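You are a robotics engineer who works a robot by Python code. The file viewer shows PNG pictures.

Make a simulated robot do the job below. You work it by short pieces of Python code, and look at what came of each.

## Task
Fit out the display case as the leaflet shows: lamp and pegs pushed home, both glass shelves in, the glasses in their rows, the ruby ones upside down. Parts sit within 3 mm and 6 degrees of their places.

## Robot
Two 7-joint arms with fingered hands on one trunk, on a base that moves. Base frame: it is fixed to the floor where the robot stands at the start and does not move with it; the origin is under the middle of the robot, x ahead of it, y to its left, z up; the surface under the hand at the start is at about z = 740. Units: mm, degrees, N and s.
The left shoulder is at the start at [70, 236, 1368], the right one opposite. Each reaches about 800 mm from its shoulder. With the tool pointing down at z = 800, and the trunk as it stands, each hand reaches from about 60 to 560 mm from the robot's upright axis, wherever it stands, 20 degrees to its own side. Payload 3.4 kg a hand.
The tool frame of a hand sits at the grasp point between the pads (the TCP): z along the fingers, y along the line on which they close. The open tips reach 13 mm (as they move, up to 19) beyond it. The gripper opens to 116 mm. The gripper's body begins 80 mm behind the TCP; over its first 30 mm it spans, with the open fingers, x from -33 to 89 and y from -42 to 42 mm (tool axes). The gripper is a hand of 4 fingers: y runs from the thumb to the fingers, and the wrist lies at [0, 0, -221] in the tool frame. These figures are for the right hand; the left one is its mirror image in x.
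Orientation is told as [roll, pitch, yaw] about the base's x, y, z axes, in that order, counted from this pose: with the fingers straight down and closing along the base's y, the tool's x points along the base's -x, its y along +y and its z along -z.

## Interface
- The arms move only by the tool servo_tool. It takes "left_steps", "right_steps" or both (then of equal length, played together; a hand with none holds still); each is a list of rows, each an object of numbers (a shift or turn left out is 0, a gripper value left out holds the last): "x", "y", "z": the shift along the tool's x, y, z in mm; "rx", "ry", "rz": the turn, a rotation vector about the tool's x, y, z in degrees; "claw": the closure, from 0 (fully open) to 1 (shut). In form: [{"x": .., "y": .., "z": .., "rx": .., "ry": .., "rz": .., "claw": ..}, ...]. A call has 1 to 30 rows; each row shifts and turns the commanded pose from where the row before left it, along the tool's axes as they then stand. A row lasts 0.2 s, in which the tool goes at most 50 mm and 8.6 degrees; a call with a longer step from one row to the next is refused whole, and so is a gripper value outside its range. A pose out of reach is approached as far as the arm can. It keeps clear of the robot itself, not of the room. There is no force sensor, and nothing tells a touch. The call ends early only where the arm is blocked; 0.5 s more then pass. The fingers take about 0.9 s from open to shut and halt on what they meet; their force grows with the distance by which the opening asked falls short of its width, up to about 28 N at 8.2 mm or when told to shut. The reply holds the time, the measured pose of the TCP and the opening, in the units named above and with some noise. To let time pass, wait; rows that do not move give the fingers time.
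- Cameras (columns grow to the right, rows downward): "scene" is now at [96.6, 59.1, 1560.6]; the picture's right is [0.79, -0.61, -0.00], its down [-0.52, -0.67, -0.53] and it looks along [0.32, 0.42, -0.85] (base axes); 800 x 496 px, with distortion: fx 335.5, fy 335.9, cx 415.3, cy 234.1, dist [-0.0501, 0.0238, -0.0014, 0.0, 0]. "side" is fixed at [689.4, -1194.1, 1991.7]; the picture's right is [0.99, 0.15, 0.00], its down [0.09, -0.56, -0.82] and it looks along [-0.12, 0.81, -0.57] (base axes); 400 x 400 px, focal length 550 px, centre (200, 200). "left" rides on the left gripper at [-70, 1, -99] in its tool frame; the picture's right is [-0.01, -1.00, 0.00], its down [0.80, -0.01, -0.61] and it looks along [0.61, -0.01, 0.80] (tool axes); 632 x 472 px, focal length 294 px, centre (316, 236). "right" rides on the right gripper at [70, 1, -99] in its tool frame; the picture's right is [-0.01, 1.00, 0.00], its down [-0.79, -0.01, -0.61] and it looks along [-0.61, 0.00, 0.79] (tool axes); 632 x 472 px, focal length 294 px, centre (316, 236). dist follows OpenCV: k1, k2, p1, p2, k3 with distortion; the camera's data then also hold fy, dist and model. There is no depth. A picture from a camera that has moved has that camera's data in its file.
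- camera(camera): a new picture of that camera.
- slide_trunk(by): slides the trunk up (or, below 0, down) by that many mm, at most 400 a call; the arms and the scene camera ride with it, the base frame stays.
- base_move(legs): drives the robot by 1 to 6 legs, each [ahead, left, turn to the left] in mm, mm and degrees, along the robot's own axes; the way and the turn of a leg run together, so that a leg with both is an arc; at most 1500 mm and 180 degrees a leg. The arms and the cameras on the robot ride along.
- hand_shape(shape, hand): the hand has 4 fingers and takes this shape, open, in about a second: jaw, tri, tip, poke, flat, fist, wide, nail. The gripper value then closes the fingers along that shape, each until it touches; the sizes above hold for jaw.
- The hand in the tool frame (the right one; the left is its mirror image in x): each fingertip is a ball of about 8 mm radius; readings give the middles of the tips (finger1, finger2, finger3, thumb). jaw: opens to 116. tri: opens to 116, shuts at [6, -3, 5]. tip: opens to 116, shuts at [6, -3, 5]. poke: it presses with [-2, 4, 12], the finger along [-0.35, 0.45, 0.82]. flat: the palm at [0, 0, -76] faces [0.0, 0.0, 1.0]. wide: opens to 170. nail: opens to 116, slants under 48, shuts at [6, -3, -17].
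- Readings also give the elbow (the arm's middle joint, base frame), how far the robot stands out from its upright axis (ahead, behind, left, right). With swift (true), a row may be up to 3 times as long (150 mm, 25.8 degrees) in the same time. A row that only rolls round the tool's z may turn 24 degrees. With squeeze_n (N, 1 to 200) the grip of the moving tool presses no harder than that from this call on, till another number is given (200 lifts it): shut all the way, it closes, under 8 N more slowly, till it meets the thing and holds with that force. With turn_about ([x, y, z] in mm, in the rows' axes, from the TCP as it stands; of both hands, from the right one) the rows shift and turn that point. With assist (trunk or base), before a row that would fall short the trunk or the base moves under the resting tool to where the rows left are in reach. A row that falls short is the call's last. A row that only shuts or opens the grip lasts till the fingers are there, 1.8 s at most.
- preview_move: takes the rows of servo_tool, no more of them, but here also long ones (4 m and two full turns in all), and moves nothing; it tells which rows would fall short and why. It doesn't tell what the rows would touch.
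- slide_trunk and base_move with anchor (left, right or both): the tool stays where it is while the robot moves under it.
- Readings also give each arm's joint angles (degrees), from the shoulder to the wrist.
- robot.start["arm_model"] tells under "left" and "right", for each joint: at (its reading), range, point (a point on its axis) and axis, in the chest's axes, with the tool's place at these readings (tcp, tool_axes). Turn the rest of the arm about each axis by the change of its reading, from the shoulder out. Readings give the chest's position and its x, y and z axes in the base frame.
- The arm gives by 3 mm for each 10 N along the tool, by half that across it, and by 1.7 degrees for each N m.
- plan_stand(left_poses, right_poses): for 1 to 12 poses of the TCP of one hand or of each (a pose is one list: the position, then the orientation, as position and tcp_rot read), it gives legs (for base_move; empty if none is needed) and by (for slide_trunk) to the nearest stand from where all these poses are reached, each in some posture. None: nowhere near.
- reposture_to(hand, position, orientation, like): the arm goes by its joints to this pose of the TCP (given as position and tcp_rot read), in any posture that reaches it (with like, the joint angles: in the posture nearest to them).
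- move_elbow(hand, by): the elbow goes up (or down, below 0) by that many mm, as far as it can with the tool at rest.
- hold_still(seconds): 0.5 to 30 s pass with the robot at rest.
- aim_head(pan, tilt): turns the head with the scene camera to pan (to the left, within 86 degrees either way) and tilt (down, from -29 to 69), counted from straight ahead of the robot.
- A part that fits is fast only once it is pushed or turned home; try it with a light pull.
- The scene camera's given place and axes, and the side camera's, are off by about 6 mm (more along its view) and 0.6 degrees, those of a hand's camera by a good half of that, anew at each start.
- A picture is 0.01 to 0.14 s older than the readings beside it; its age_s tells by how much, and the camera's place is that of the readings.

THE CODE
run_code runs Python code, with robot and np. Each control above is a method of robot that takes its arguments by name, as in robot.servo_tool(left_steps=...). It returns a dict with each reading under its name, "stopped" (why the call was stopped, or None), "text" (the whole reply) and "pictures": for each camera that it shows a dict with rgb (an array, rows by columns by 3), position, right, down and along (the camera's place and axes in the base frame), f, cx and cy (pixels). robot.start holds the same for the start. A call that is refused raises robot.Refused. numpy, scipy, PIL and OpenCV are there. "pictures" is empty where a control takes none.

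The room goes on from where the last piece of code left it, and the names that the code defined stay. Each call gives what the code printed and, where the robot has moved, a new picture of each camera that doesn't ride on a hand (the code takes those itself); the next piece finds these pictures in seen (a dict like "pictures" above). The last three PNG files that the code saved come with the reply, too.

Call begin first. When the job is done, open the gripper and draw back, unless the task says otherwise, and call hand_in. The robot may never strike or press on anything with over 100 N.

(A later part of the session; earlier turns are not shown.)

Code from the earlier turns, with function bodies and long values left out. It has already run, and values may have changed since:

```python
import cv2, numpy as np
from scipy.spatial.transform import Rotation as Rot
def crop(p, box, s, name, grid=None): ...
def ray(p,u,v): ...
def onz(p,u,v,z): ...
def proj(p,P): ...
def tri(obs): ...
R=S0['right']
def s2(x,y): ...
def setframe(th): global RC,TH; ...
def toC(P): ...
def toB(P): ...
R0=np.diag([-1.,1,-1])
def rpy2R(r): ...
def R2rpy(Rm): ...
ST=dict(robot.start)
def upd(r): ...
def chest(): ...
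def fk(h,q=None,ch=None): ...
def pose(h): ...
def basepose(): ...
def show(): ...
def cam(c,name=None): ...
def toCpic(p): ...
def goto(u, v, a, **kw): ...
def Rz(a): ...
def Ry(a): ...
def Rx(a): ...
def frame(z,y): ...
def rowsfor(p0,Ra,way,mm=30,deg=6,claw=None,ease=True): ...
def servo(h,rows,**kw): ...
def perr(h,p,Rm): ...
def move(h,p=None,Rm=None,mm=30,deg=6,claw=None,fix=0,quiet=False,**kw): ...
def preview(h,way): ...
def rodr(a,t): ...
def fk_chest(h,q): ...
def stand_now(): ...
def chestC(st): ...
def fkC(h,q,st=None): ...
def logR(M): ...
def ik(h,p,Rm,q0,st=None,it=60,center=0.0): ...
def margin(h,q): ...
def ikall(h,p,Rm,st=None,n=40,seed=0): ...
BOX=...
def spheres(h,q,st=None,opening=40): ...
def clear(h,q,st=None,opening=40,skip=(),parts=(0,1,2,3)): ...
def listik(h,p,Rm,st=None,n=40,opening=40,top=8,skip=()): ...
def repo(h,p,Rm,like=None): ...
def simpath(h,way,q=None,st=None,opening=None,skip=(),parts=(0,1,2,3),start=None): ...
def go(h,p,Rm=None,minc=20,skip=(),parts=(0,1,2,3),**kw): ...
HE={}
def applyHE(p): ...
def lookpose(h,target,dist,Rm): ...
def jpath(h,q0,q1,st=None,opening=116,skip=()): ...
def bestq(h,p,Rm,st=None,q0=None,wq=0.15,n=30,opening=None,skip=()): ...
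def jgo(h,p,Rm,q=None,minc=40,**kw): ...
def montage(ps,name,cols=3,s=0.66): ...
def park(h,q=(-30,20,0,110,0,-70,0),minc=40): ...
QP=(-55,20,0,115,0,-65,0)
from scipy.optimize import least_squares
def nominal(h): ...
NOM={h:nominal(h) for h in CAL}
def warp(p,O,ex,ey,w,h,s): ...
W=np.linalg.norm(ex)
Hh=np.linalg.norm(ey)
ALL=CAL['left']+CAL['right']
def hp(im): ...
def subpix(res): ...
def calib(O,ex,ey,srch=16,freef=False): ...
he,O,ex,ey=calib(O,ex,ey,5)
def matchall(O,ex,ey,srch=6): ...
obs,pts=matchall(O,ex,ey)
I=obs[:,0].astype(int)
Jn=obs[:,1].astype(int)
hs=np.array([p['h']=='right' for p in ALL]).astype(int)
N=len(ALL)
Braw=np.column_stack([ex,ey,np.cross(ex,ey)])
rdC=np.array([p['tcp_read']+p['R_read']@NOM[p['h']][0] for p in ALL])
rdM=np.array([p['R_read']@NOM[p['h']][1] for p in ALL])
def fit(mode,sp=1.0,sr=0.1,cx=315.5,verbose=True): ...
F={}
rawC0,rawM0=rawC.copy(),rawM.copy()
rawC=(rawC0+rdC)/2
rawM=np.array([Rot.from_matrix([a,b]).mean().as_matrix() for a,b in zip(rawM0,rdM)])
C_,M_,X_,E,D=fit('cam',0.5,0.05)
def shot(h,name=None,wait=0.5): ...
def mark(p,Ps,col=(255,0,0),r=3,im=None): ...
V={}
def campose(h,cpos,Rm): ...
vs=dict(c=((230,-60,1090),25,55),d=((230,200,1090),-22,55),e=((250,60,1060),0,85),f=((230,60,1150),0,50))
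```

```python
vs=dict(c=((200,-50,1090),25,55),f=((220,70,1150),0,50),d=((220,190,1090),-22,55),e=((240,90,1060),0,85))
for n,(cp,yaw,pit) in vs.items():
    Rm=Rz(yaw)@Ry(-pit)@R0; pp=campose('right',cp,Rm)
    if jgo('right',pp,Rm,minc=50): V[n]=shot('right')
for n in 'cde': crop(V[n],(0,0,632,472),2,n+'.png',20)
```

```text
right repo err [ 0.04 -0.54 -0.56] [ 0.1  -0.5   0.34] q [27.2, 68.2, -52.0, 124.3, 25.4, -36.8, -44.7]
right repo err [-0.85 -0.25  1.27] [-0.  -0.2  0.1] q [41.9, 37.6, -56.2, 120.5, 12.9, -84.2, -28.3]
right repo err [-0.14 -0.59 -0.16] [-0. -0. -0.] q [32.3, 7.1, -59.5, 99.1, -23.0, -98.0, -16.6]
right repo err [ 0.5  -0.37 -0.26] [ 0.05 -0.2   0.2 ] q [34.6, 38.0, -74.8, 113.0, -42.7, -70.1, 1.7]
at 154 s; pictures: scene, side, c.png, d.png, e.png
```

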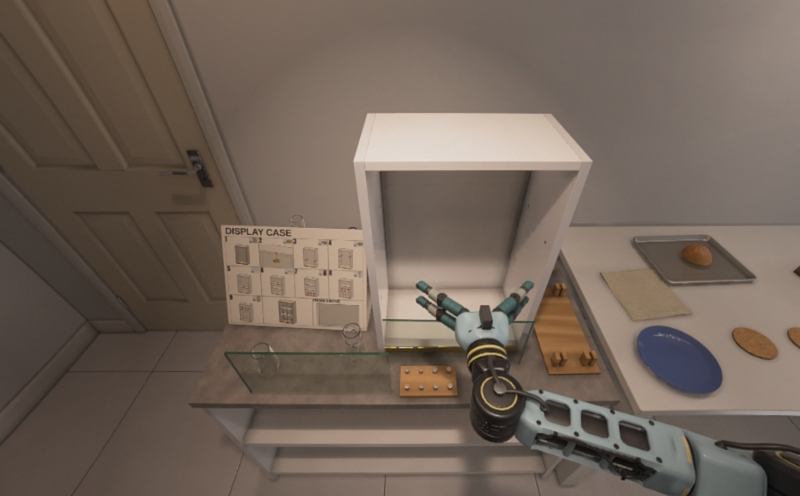

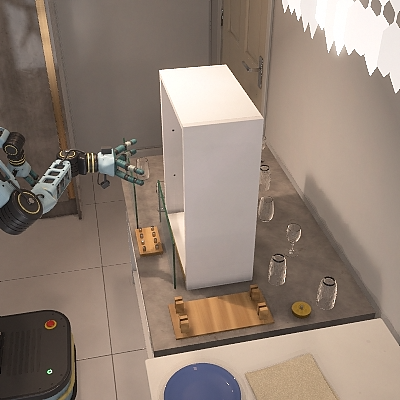

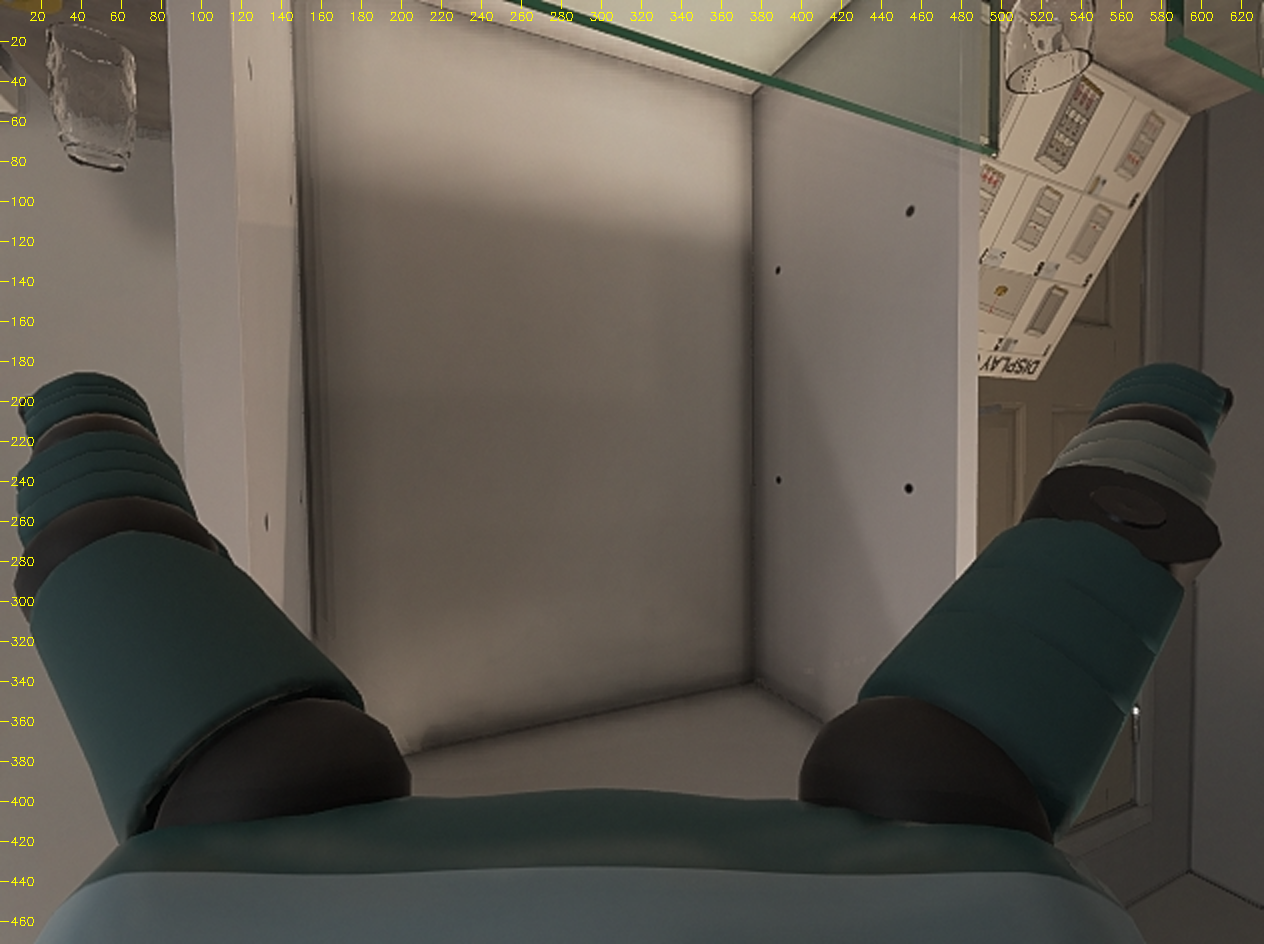

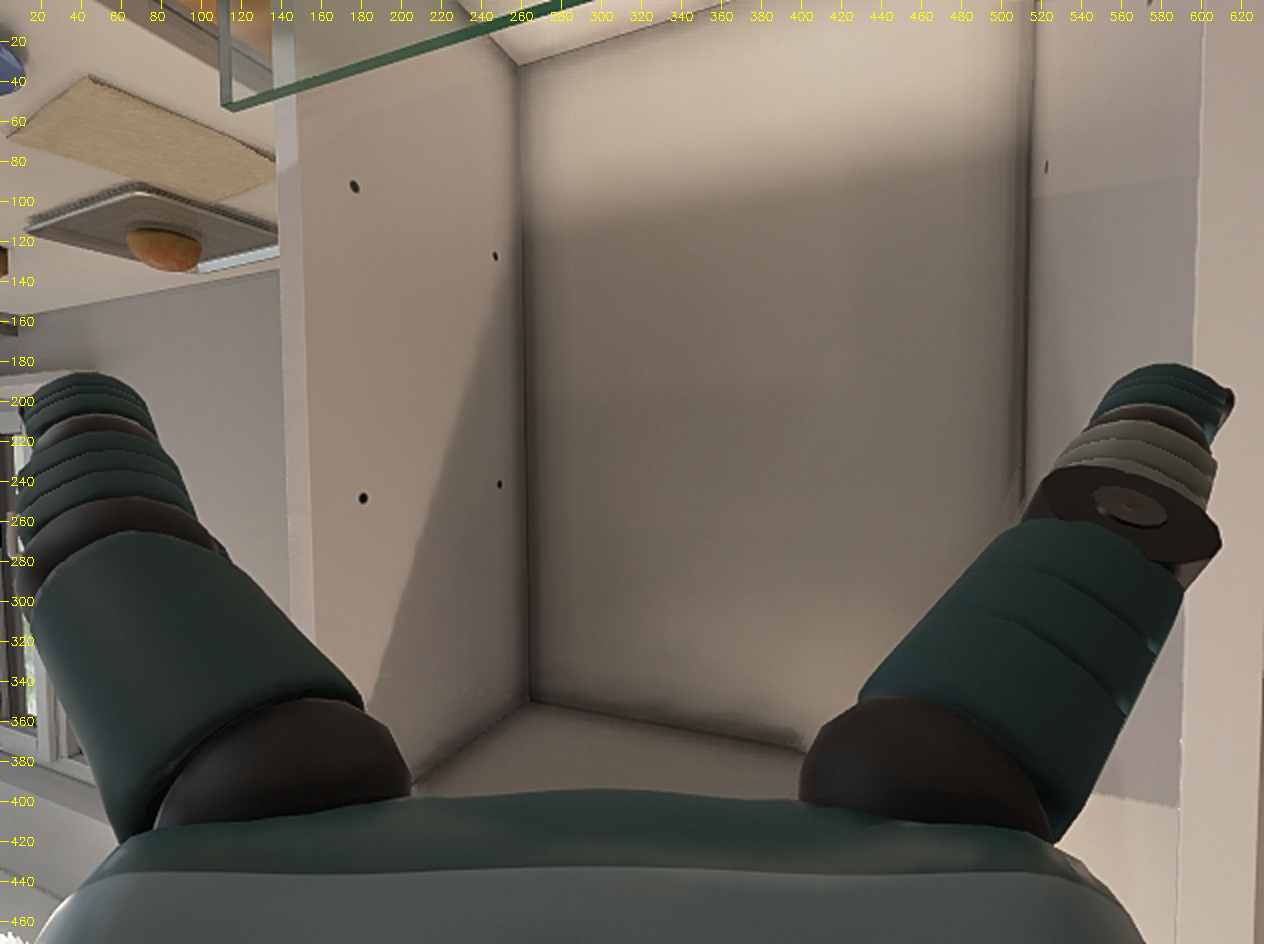

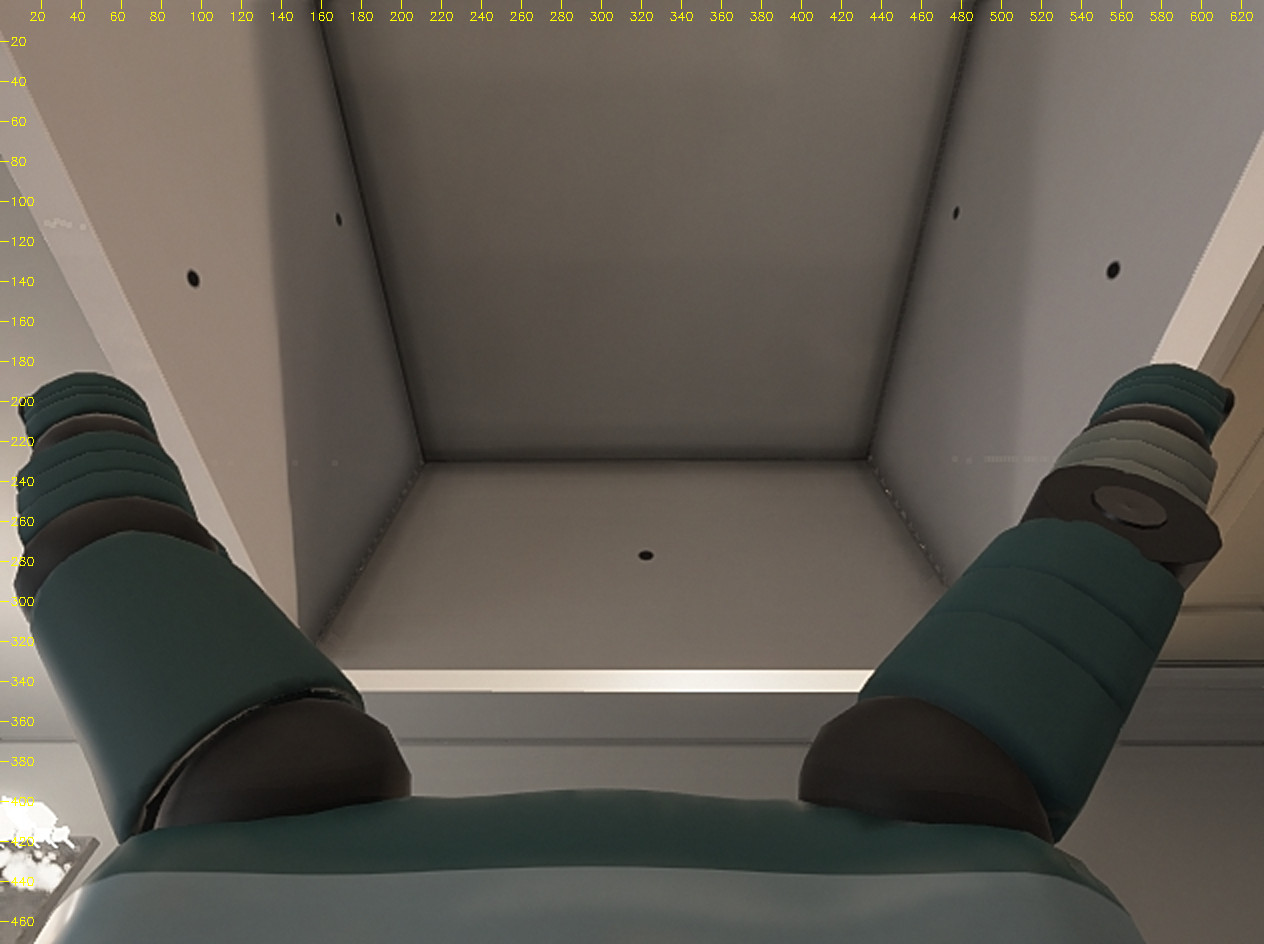

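```python
def blob(p,u,v,r=7):
    g=cv2.cvtColor(p['rgb'],cv2.COLOR_RGB2GRAY).astype(float)
    for k in range(3):
        x,y=int(round(u)),int(round(v))
        if x-r<0 or y-r<0 or x+r>=g.shape[1] or y+r>=g.shape[0]: return None
        w=g[y-r:y+r+1,x-r:x+r+1]; bg=np.median(np.r_[w[0],w[-1],w[:,0],w[:,-1]])
        if bg-w.min()<0.25*bg: return None
        d=np.clip(bg-w-0.25*(bg-w.min()),0,None); ys,xs=np.mgrid[-r:r+1,-r:r+1]
        u,v=x+(d*xs).sum()/d.sum(),y+(d*ys).sum()/d.sum()
    return u,v
def d2(x,y): return (x/2-0.25,y/2-0.25)
H={}
init=dict(LFU=[('c',908,488),('e',1113,270)],LBU=[('c',778,480),('e',956,213)],RFU=[('d',363,498),('e',193,279)],RBU=[('d',499,484),('e',339,219)])
for n,o in init.items(): H[n]=tri([(V[k],*blob(V[k],*d2(x,y))) for k,x,y in o])[0]; H[n[:2]+'L']=H[n]-[0,0,180]
def refine(X,views,r=7):
    o=[]
    for p in views:
        if (X-p['position'])@p['along']<10: continue
        b=blob(p,*proj(p,X),r)
        if b and np.linalg.norm(np.array(b)-proj(p,X))<5: o.append((p,*b))
    return tri(o) if len(o)>1 else (X,len(o))
for n in H:
    X,rs=refine(H[n],[V[k] for k in 'cdef']); H[n]=X; print(n,X,rs)
c,d,e,a,b=[V[k] for k in 'cdeab']
print('BLlow',tri([(c,*d2(753,95)),(a,*d2(794,556))]))
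print('BRlow',tri([(d,*d2(521,65)),(a,*d2(466,560))]))
print('BLup',tri([(c,*d2(754,681)),(e,*d2(872,458))]))
print('BRup',tri([(d,*d2(531,700)),(e,*d2(424,461))]))
print('lamp hole',[onz(e,*blob(e,*d2(646,555)),z) for z in(1290,1300,1310)])
print('roof front',onz(e,*d2(646,670),1300))
print('pane1 TL',tri([(c,*d2(996,155)),(a,*d2(893,481))]))
print('pane1 TR',tri([(d,*d2(227,108)),(a,*d2(337,474)),(b,*d2(764,501))]))
print('pane2 TR',tri([(c,*d2(1170,42)),(a,*d2(893,357))]))
print('block',tri([(a,*d2(613,243)),(b,*d2(969,250))]),tri([(a,*d2(792,240)),(b,*d2(1167,248))]))
print('peg',tri([(a,*d2(634,275)),(b,*d2(997,283))]),tri([(a,*d2(771,271)),(b,*d2(1143,281))]))
print('rack',tri([(a,*d2(167,316)),(b,*d2(473,327))]),tri([(a,*d2(328,314)),(b,*d2(641,325))]))
print('counter corner',tri([(a,*d2(102,231)),(b,*d2(427,239))]))
crop(V['f'],(0,0,632,472),2,'a.png',20)
```

```text
LFU [ 474.85  274.73 1118.15] [array([0.1, 0.4]), array([ 0.1, -1.1]), array([-0.3,  0.2])]
LFL [473.76 273.61 939.18] [array([ 0., -0.]), array([-0.,  0.])]
LBU [ 607.51  274.48 1117.37] [array([0.2, 0. ]), array([-0.3, -0.3]), array([0.1, 0.2])]
LBL [607.93 274.55 938.95] [array([ 0.1, -0.1]), array([-0.1,  0.1])]
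RFU [ 476.62  -86.02 1117.57] [array([ 0.3, -0.1]), array([-0.2, -0.3]), array([-0.3, -0.3]), array([0.1, 0.8])]
RFL [477.15 -86.38 938.29] [array([ 0.1, -0. ]), array([-0.2, -0.2]), array([0.1, 0.4])]
RBU [ 612.1   -85.65 1118.05] [array([ 0., -0.]), array([-0.,  0.])]
RBL [612.1  -85.65 938.05] 1
BLlow (array([648.  , 279.19, 771.11]), [array([-0.3,  0.3]), array([ 0.1, -0.3])])
BRlow (array([654.98, -86.44, 767.24]), [array([-0.2, -0.2]), array([0.1, 0.2])])
BLup (array([ 655.59,  283.22, 1312.26]), [array([0.2, 0.2]), array([-0.1, -0.3])])
BRup (array([ 653.84,  -86.43, 1310.9 ]), [array([-0.1,  0.2]), array([ 0.1, -0.2])])
lamp hole [array([ 508.81,   94.28, 1290.  ]), array([ 520.48,   94.48, 1300.  ]), array([ 532.14,   94.69, 1310.  ])]
roof front [ 433.49   93.28 1300.  ]
pane1 TL (array([416.87, 272.3 , 930.47]), [array([-0.5,  0.4]), array([ 0.1, -0.4])])
pane1 TR (array([408.08, -89.65, 929.47]), [array([ 0.1, -0.2]), array([-0.2,  0. ]), array([0.1, 0.1])])
pane2 TR (array([329.52, 249.94, 929.18]), [array([ 0.5, -0.4]), array([-0.1,  0.3])])
block (array([317.51,  87.94, 744.31]), [array([ 0. , -0.4]), array([-0.1,  0.4])]) (array([314.49, 229.04, 754.1 ]), [array([ 0. , -0.1]), array([-0. ,  0.1])])
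peg (array([335.53, 104.58, 766.68]), [array([ 0. , -0.6]), array([-0.1,  0.7])]) (array([334.46, 212.77, 766.83]), [array([ 0. , -0.1]), array([-0. ,  0.1])])
rack (array([ 374.58, -300.46,  744.02]), [array([-0.1, -0.3]), array([0. , 0.4])]) (array([ 375.51, -161.78,  741.62]), [array([-0. , -0.3]), array([-0. ,  0.3])])
counter corner (array([ 306.55, -326.01,  734.28]), [array([-0.1, -0.2]), array([0. , 0.2])])
at 154 s; pictures: a.png
```

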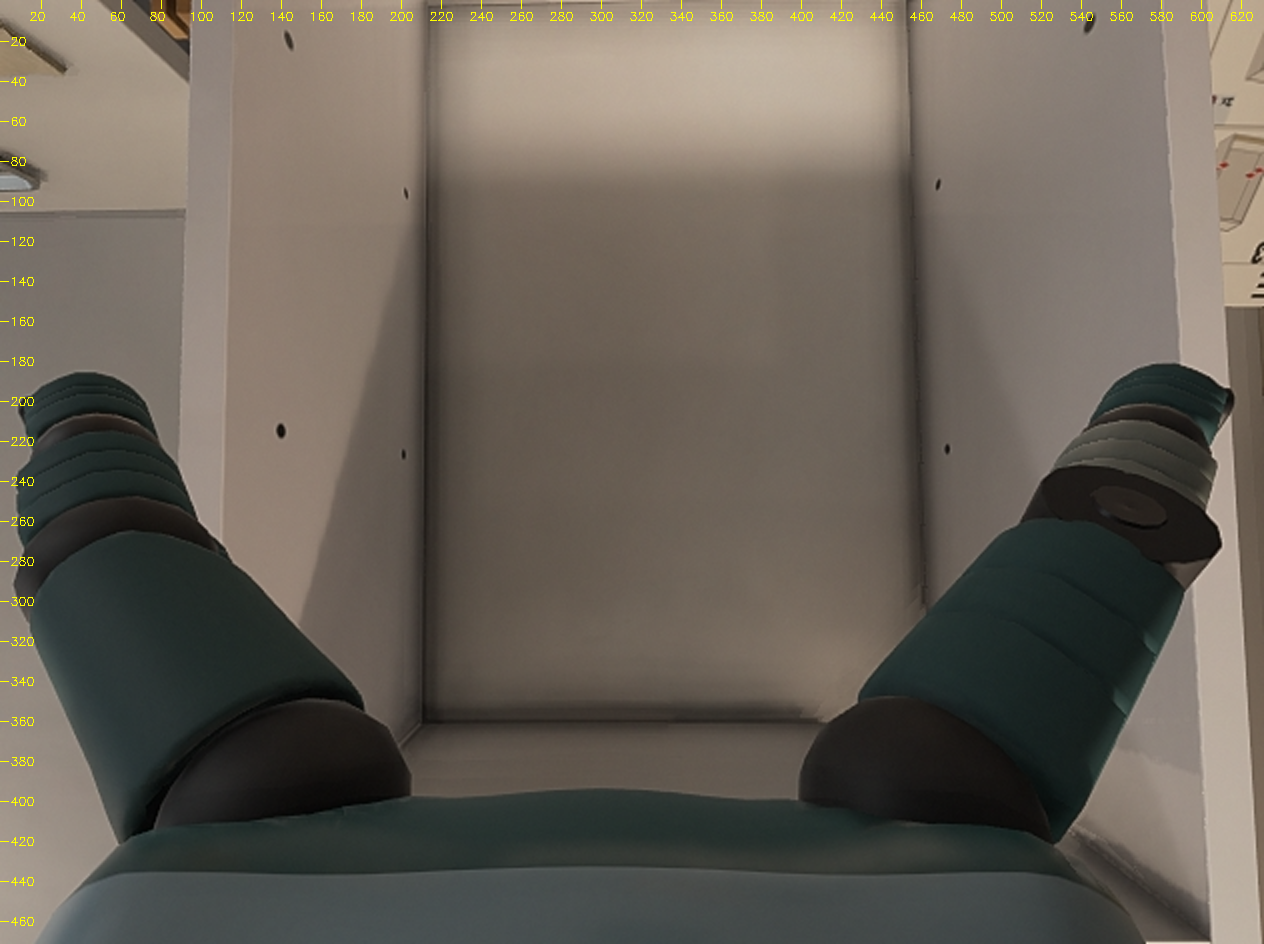

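```python
def orient(h,z,side):
    z=np.array(z,float); z/=np.linalg.norm(z); x=np.array(side,float); x-=z*(x@z); x/=np.linalg.norm(x)
    if h=='left': x=-x
    return np.column_stack([x,np.cross(z,x),z])
def camorient(h,along,down):
    a=np.array(along,float); a/=np.linalg.norm(a); d=np.array(down,float); d-=a*(d@a); d/=np.linalg.norm(d)
    return np.column_stack([np.cross(d,a),d,a])@HE[h][1].T
BOX.update({'case_l':((438,274,735),(668,294,1330)),'case_r':((438,-105,735),(668,-86,1330)),'case_t':((438,-105,1308),(668,294,1330)),'case_b':((651,-105,735),(668,294,1330)),'case_f':((438,-105,735),(668,294,769)),
 'pane1':((402,-92,735),(422,274,931)),'pane2':((322,247,735),(336,612,931)),'counter':((305,-326,0),(1000,772,736))})
upd(robot.hand_shape(shape='jaw',hand='right'))
goto(-300,200,0)
jgo('right',(150,110,1080),R0)
Rl=camorient('left',(0,-1,0),(0,0,1)); pp=campose('left',(150,390,1100),Rl)
s=listik('left',pp,Rl)
jgo('left',pp,Rl)
p=shot('left'); crop(np.rot90(p['rgb'],2).copy(),(0,0,632,472),2,'a.png')
```

```text
base [-302.16  199.09   -0.5 ]
right repo err [1.62 0.64 0.1 ] [-0.   0.2 -0.1] q [71.9, 32.3, -81.0, 100.8, 74.6, -91.9, -23.4]
  [ 45  53 -60 103 -71  55  27] m 41 elb [ -87.  638. 1254.] (197.8, 'pane2', 3) (274.8, 'case_l', 1)
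  [ 31  46 -41 103 -82  66  30] m 41 elb [-103.  616. 1209.] (197.8, 'pane2', 3) (274.8, 'case_l', 1)
  [ 72  57 -93 103 -53  43  19] m 41 elb [ -64.  646. 1317.] (197.9, 'pane2', 3) (274.9, 'case_l', 1)
  [  16   18  -10  103 -108   94   28] m 21 elb [-131.  511. 1127.] (197.8, 'pane2', 3) (274.8, 'case_l', 1)
  [  15   13   -7  103   68  -98 -154] m 17 elb [-132.  492. 1121.] (197.8, 'pane2', 3) (275.0, 'case_l', 1)
  [ 102   50 -131  103  -19   32   -4] m 16 elb [ -35.  627. 1393.] (197.8, 'pane2', 3) (274.9, 'case_l', 1)
  [  15   -3    5  103   53 -111 -161] m 4 elb [-132.  420. 1115.] (197.8, 'pane2', 3) (275.0, 'case_l', 1)
  [  15   -8    8  103 -132  114   16] m 1 elb [-131.  399. 1118.] (197.7, 'pane2', 3) (274.8, 'case_l', 1)
left repo err [-0.76  0.02 -0.9 ] [ 0.11  0.11 -0.19] q [45.2, 53.3, -59.8, 104.2, -72.4, 54.9, 28.8]
at 163 s; pictures: scene, side, a.png
```

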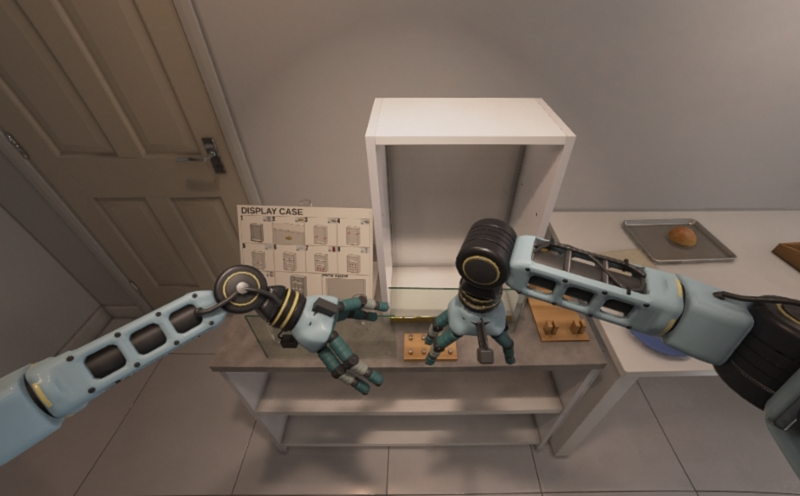

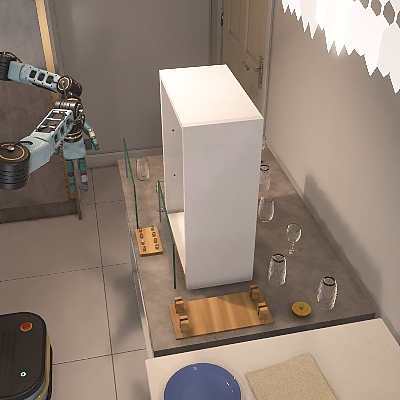

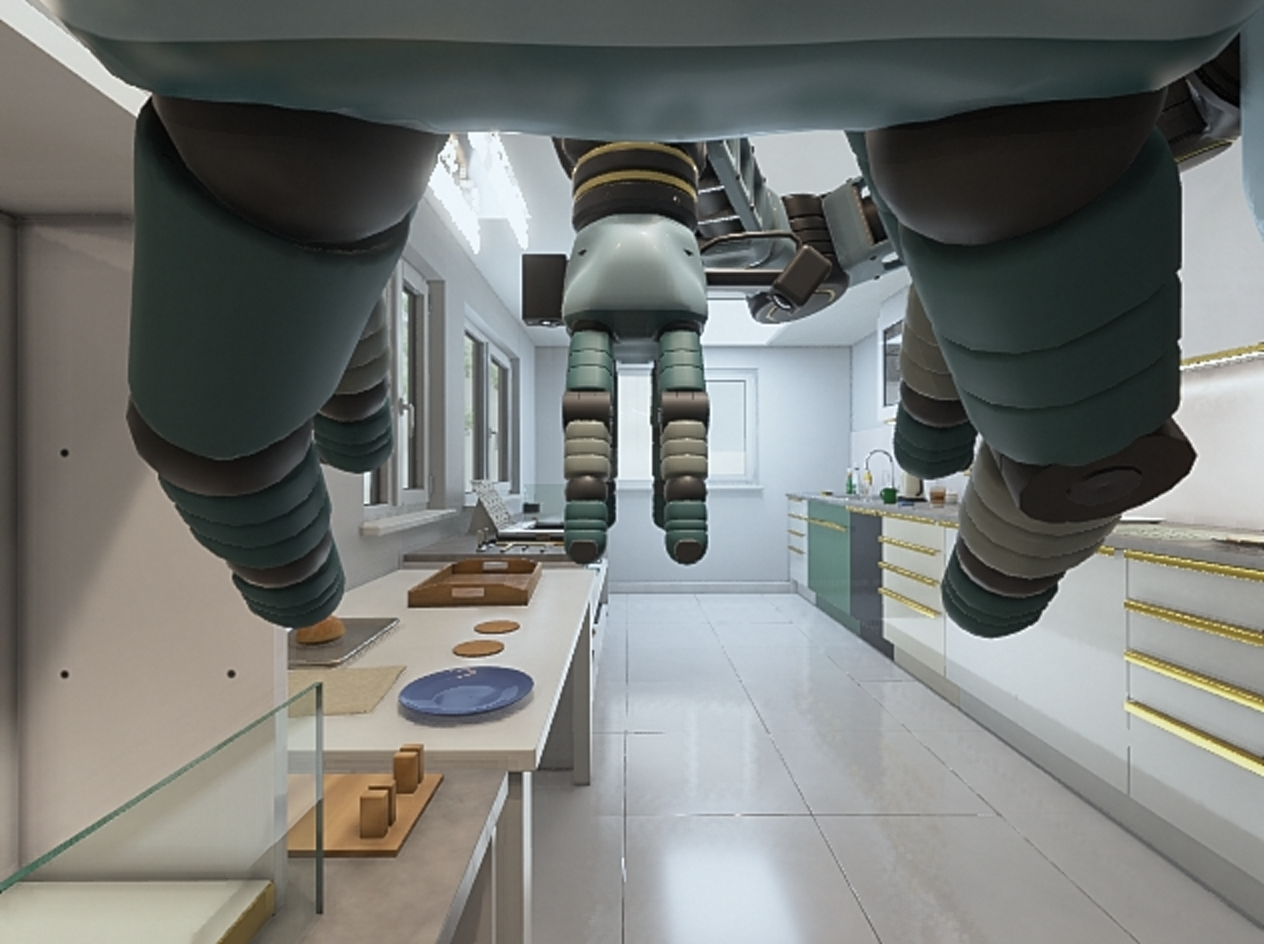

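```python
def grip(h,c,n=1,**kw):
    upd(robot.servo_tool(**{h+'_steps':[{'claw':float(c)}]+[{}]*(n-1)},**kw)); return ST[h+'_opening']
def toolview(p,h,plane,s=3):
    t,Rm=pose(h)
    if plane=='xz': return warp(p,t+Rm@np.array([-70,0,-125]),Rm[:,0],Rm[:,2],170,150,s)
    return warp(p,t+Rm@np.array([0,-85,-125]),Rm[:,1],Rm[:,2],170,150,s)
cases=[('jaw',0.5),('jaw',0.95),('tip',0.75),('tip',0.9),('tri',0.88),('nail',0.88)]
out={}
for plane,Rm in (('xz',R0),('yz',Rz(90)@R0)):
    go('right',(150,110,1080),Rm); ims=[]; last=None
    for sh,cl in cases:
        if sh!=last: upd(robot.hand_shape(shape=sh,hand='right'))
        last=sh; o=grip('right',cl); p=shot('left'); ims.append(toolview(p,'right',plane,2.5))
        if plane=='xz': print(sh,cl,o,ST['right_fingertips']); out[sh,cl]=cam('right')
    montage(ims,plane+'.png',3,1)
    upd(robot.hand_shape(shape='jaw',hand='right'))
montage(list(out.values()),'c.png',3,0.66)
```

```text
right at [ 150.44  110.29 1079.8 ] err [-0.44 -0.29  0.2 ] [ 0.1 -0.3 -0.2] open 115.5
jaw 0.5 56.6 [[19.6, 36.2, 4.3], [-18.5, 36.5, 4.9], [-18.3, -37.7, 4.7], [18.9, -37.2, 4.1]]
jaw 0.95 5.3 [[18.4, 11.2, 3.8], [-19.0, 9.5, 4.0], [-18.8, -10.6, 4.4], [19.8, -11.0, 4.7]]
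tip 0.75 28.2 [[19.5, 21.7, 5.1], [-18.6, 22.2, 5.2], [-19.3, -23.4, 3.8], [19.0, -22.8, 4.9]]
tip 0.9 12.5 [[19.1, 13.8, 4.9], [-19.5, 14.2, 3.9], [-19.2, -13.3, 4.2], [18.4, -14.2, 4.2]]
tri 0.88 12.5 [[19.2, 14.4, 4.9], [-18.7, 14.9, 5.3], [-19.2, -15.2, 4.8], [18.9, -15.4, 5.5]]
nail 0.88 13.9 [[18.1, 15.7, -17.6], [-18.5, 15.0, -17.6], [-19.5, -14.9, -17.3], [18.7, -13.7, -17.3]]
right at [ 150.82  110.15 1079.3 ] err [-0.82 -0.15  0.7 ] [-0.1 -0.2  0.2] open 116.0
at 205 s; pictures: scene, side, xz.png, yz.png, c.png
```

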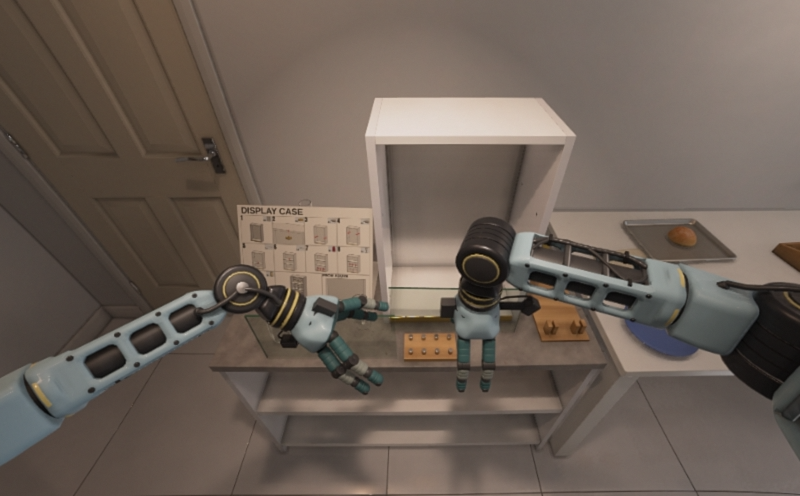

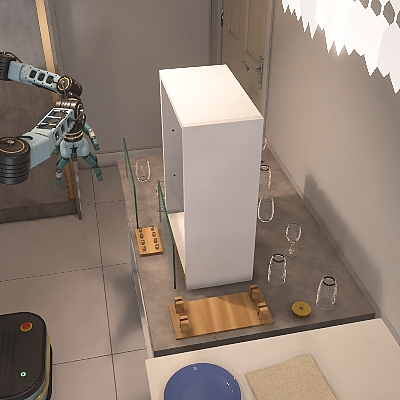

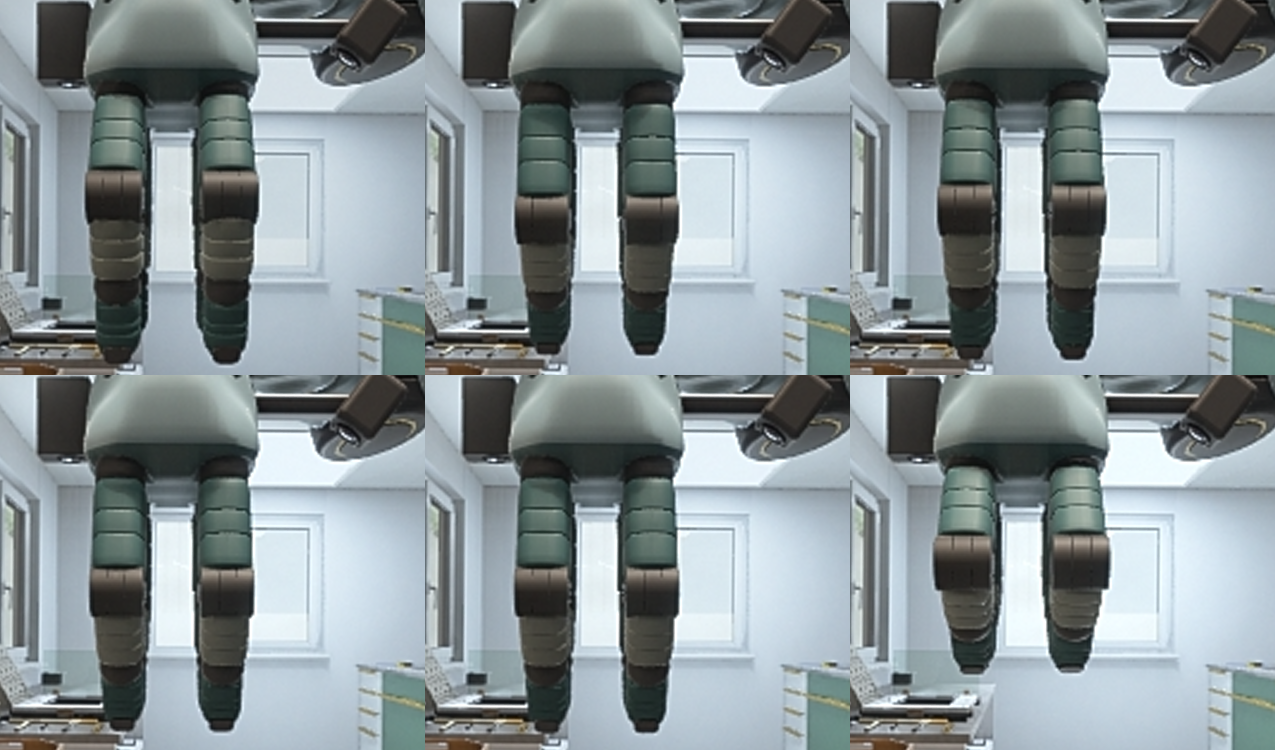

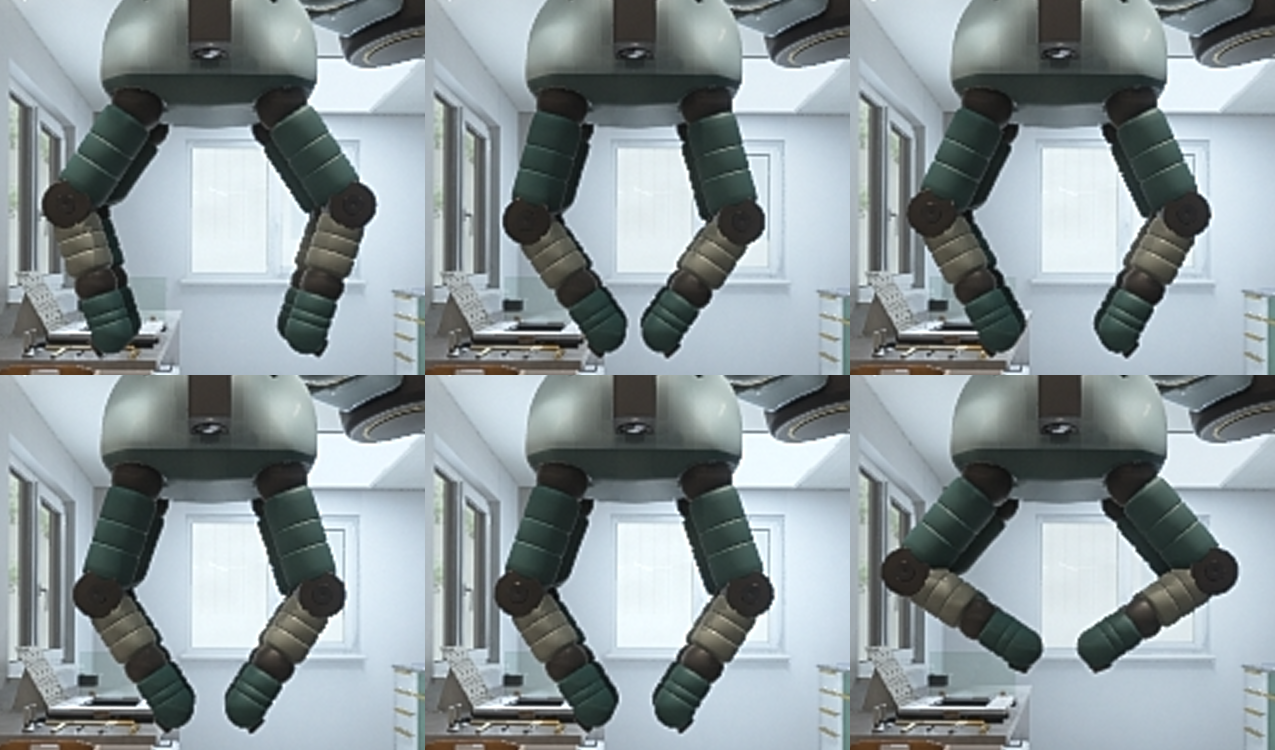

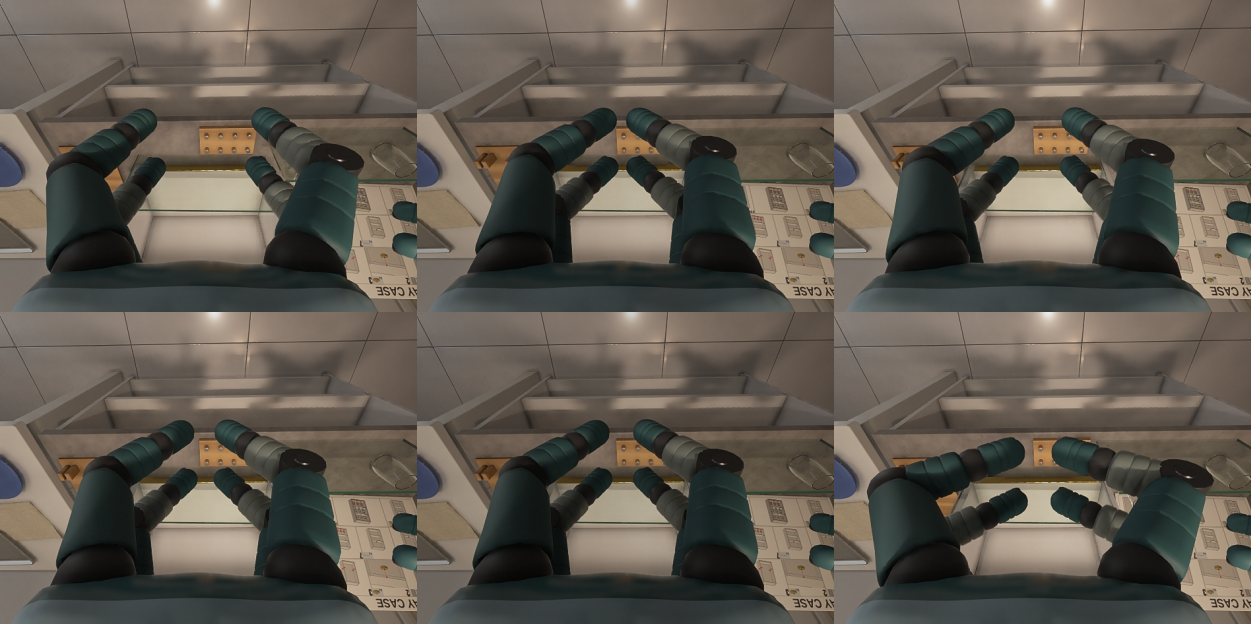

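```python
park('right',QP); 
B={}
for n,(pp,Rm) in dict(a=((150,330,1000),R0),b=((60,620,1000),Rz(45)@R0)).items():
    if jgo('left',pp,Rm): B[n]=shot('left'); crop(B[n],(0,0,632,472),2,n+'.png',20)
park('left',QP); show()
```

```text
right repo err [ 0.39  0.28 -0.52] [-0.1   0.1  -0.15] q [-55.3, 19.8, 0.7, 114.7, 0.6, -64.1, -0.8]
left repo err [ 0.14  0.05 -0.3 ] [ 0.2 -0.   0.2] q [69.9, 38.1, -91.4, 98.9, -108.0, 78.8, -27.1]
left repo err [ 1.24  0.5  -0.5 ] [ 0.07 -0.07  0.2 ] q [56.4, 89.2, -83.4, 111.7, -101.2, 65.2, -19.9]
left repo err [-0.54 -0.21 -1.02] [-0.05  0.1   0.13] q [-54.6, 20.6, -1.0, 115.2, -0.3, -65.4, 0.9]
left C [-190.17  541.68  804.8 ] x [0.29 0.94 0.2 ] y [ 0.96 -0.27 -0.11] z [-0.05  0.22 -0.97] open 116.0 jaw q [-54.6, 20.6, -1.0, 115.2, -0.3, -65.4, 0.9] elbow [-422.25  538.03 1197.8 ]
right C [-197.66 -146.21  802.3 ] x [-0.27  0.94 -0.19] y [ 0.96  0.26 -0.11] z [-0.05 -0.21 -0.98] open 116.1 jaw q [-55.3, 20.1, 0.6, 114.7, 0.7, -64.1, -0.5] elbow [-429.99 -127.82 1198.9 ]
base [-302.16  199.09   -0.5 ] chest z 1370.9 out [263.0, 263.0, 394.0, 393.0] t 219.0
at 219 s; pictures: scene, side, a.png, b.png
```

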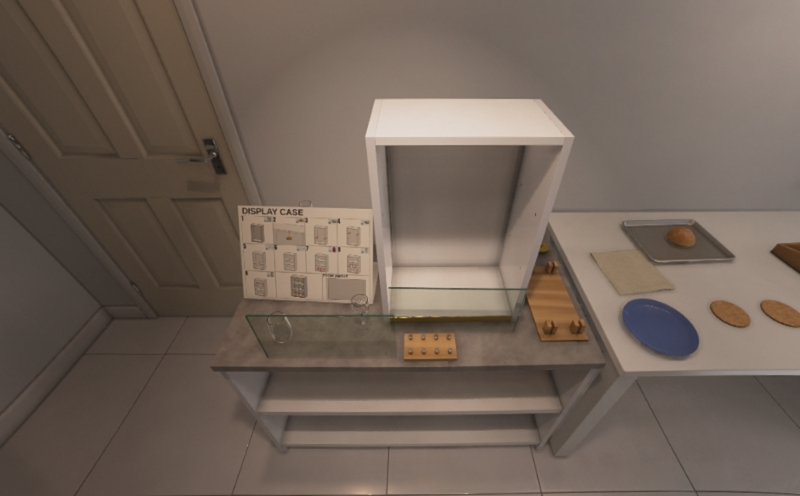

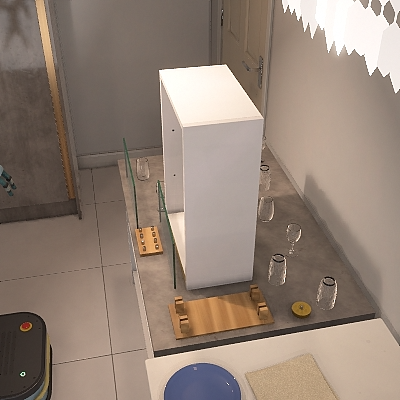

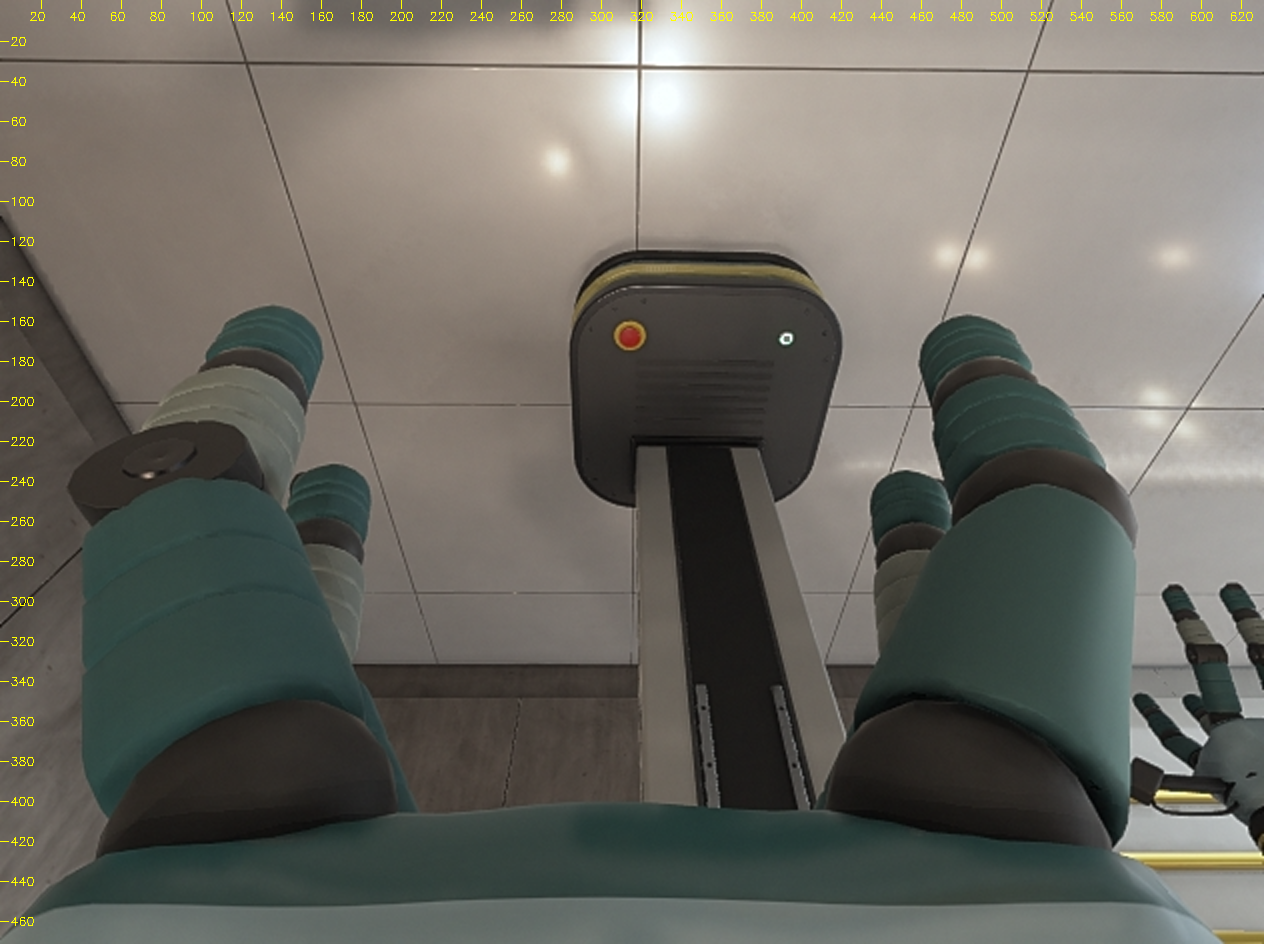

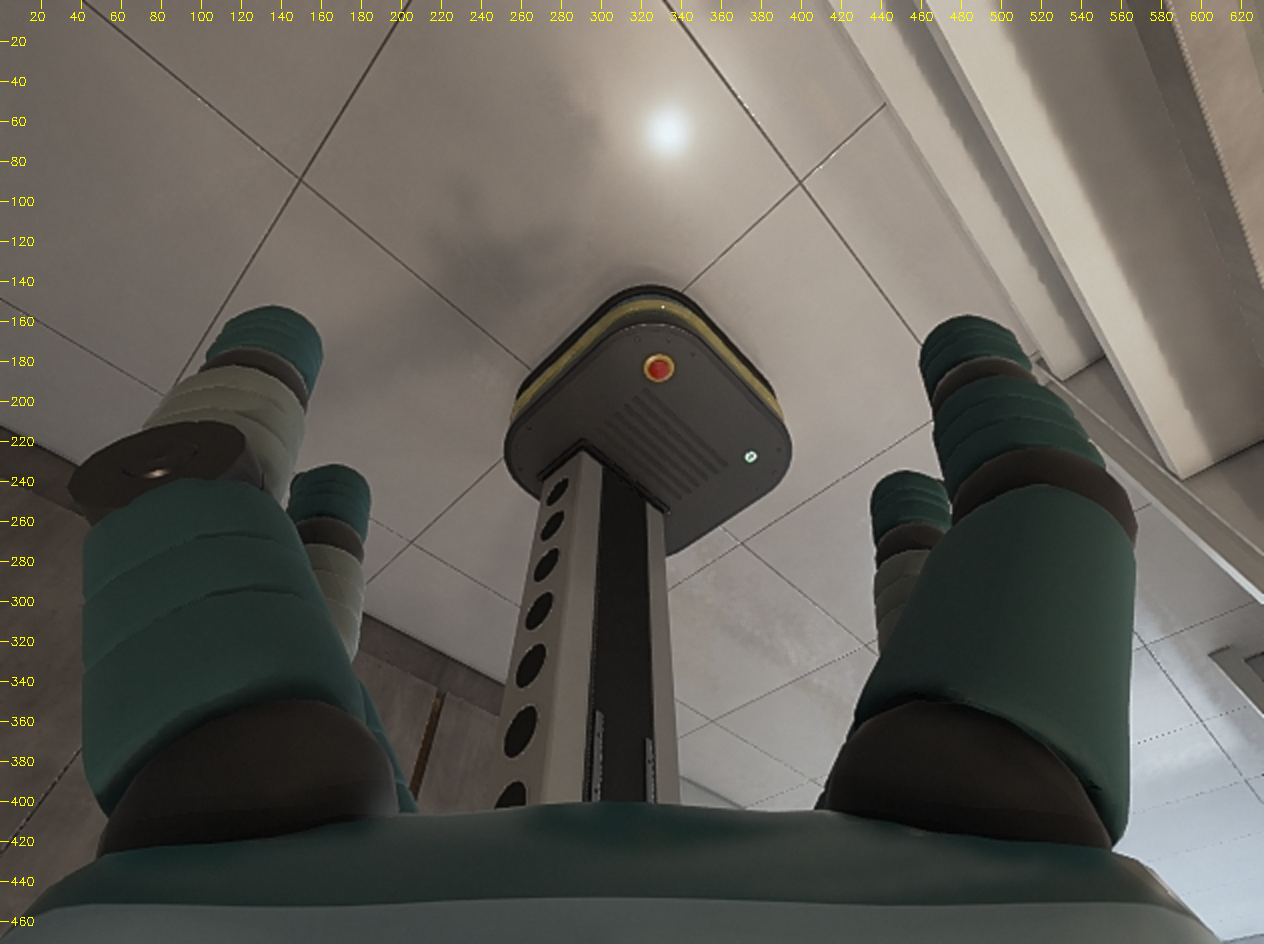

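```python
bp=np.array(basepose()); X,_=tri([(B['a'],*d2(629,335)),(B['b'],*d2(659,368))]); X2,_=tri([(B['a'],*d2(786,339)),(B['b'],*d2(751,457))]); print(X-[bp[0],bp[1],0],X2-[bp[0],bp[1],0])
for pt in [(570,350),(842,345),(700,286),(597,300),(820,305),(637,445),(762,447)]: print(pt,onz(B['a'],*d2(*pt),X2[2])-[bp[0],bp[1],0])
print('counter leg',onz(B['b'],*d2(1068,378),0),'table leg',onz(V['b'],*d2(512,113),0),onz(V['b'],*d2(470,113),0),'tablecorner',onz(V['b'],*d2(375,197),736),onz(V['b'],*d2(510,735),736))
print('lamp',onz(V['b'],*d2(552,634),745),tri([(V['b'],*d2(552,641)),(toCpic(R),220+239/2.5,604/2.5)]))
BOX['table']=((268,-1900,690),(1005,-358,760)); BOX['tleg']=((285,-440,0),(360,-365,700))
GL=dict(W1=(470,375),T1=(389,586),W2=(912,632),T2=(810,650),R1=(868,425),T3=(810,210),W3=(836,12),R2=(750,-107),R3=(869,-243))
for n,(u,v) in GL.items(): BOX[n]=((u-33,v-33,736),(u+33,v+33,870 if n[0]=='W' else 855))
BOX['rack']=((374,-301,736),(680,-161,790))
def baseclear(st):
    A=Rz(st[2])[:2,:2]; pts=[]
    for x in np.linspace(-183,183,7):
        for y in(-135,135): pts.append((x,y,80))
    for y in np.linspace(-135,135,5):
        for x in(-183,183): pts.append((x,y,80))
    pts=np.array(pts); P2=pts[:,:2]@A.T+st[:2]; best=(1e9,'')
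    def dd(P2,r,lo,hi): return float((np.linalg.norm(np.maximum(0,np.maximum(np.array(lo[:2])-P2,P2-np.array(hi[:2]))),axis=1)-r).min())
    for n in('counter','tleg','wall','cab'): best=min(best,(round(dd(P2,80,*BOX[n])),n))
    T=np.array([(-130,0),(0,0),(30,120),(30,-120),(-130,60),(-130,-60)])@A.T+st[:2]
    for n in('counter','table','wall'): best=min(best,(round(dd(T,120,*BOX[n])),n+'/trunk'))
    return best
BOX['cab']=((-1500,1465,0),(85,2300,2200))
Rg=orient('right',(0.17,0,-1),(-1,0,0)); pg=(782,-255,750)
for st in [(-10,-150,45,1150),(20,-200,70,1150),(50,-250,90,1200),(50,-150,90,1200),(50,-350,90,1200)]:
    print(st,baseclear(st)); s=listik('right',pg,Rg,st,top=3,opening=85,skip=('counter',))
```

```text
[139.92 124.33 246.09] [ 137.81 -119.1   247.83]
(570, 350) [116.18 216.96 247.83]
(842, 345) [ 130.05 -207.91  247.83]
(700, 286) [220.3   21.77 247.83]
(597, 300) [197.27 172.97 247.83]
(820, 305) [ 193.94 -160.1   247.83]
(637, 445) [-63.11 108.34 247.83]
(762, 447) [ -64.75 -111.66  247.83]
counter leg [ 354.22 -394.65    0.  ] table leg [ 297.35 -378.4     0.  ] [ 296.39 -452.11    0.  ] tablecorner [ 275.54 -356.97  736.  ] [1028.16 -361.44  736.  ]
lamp [ 775.35 -273.06  745.  ] (array([ 772.  , -272.64,  758.45]), [array([-0.6,  0.2]), array([ 0.4, -0.3])])
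(-10, -150, 45, 1150) (10, 'counter')
  [ 65  22  91  35 113  67  74] m 33 elb [ 455. -205. 1049.] (26.1, 'R3', 3) (31.6, 'case_r', 0)
  [ 40  42   5  35  25 -77 -81] m 33 elb [ 445. -290. 1014.] (26.1, 'R3', 3) (93.5, 'R3', 1)
  [ 48  56 -46  35  68 -67 -71] m 33 elb [ 458. -319. 1050.] (26.0, 'R3', 3) (93.4, 'R3', 1)
(20, -200, 70, 1150) (16, 'counter')
  [ 35 100 -91  67 122 -38 -64] m 42 elb [ 521. -319. 1165.] (25.9, 'R3', 3) (93.4, 'R3', 1)
  [ 61  33 109  67 118  71  52] m 38 elb [ 490. -102. 1037.] (-68.0, 'case_r', 0) (-68.0, 'case_r', 0)
  [  50   31  101   67  -50  -78 -123] m 37 elb [ 477. -115. 1004.] (-58.4, 'case_r', 0) (-58.4, 'case_r', 0)
(50, -250, 90, 1200) (15, 'counter/trunk')
  [-25  96 -84  65  43  28  54] m 41 elb [ 562. -177. 1199.] (3.6, 'case_r', 0) (3.6, 'case_r', 0)
  [-29  29  81  65  32 -79 -81] m 36 elb [ 443. -286. 1000.] (25.9, 'R3', 3) (79.0, 'case_r', 0)
  [  11   97 -114   65   31   26   61] m 33 elb [ 562. -192. 1204.] (14.3, 'case_r', 0) (14.3, 'case_r', 0)
(50, -150, 90, 1200) (15, 'counter/trunk')
  [ -28   31  101   53   24  -78 -101] m 37 elb [ 450. -188. 1007.] (-3.4, 'case_r', 0) (-3.4, 'case_r', 0)
  [-35  86 -93  53  65  41  39] m 31 elb [ 557. -109. 1159.] (-68.0, 'case_r', 0) (-68.0, 'case_r', 0)
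  [139  94  94  53  64  41  40] m 31 elb [ 557. -111. 1160.] (-68.0, 'case_r', 0) (-68.0, 'case_r', 0)
(50, -350, 90, 1200) (-15, 'table/trunk')
  [-16  99 -73  67  -4  22  96] m 48 elb [ 561. -267. 1211.] (25.8, 'R3', 3) (93.4, 'R3', 1)
  [-18  31  72  67  23 -82 -72] m 33 elb [ 452. -337.  988.] (25.9, 'R3', 3) (93.4, 'R3', 1)
  [  5  28  89  67  -5 -85 -90] m 30 elb [ 440. -260.  972.] (25.9, 'R3', 3) (86.8, 'case_r', 0)
at 219 s; pictures: none, as the robot has not moved
```

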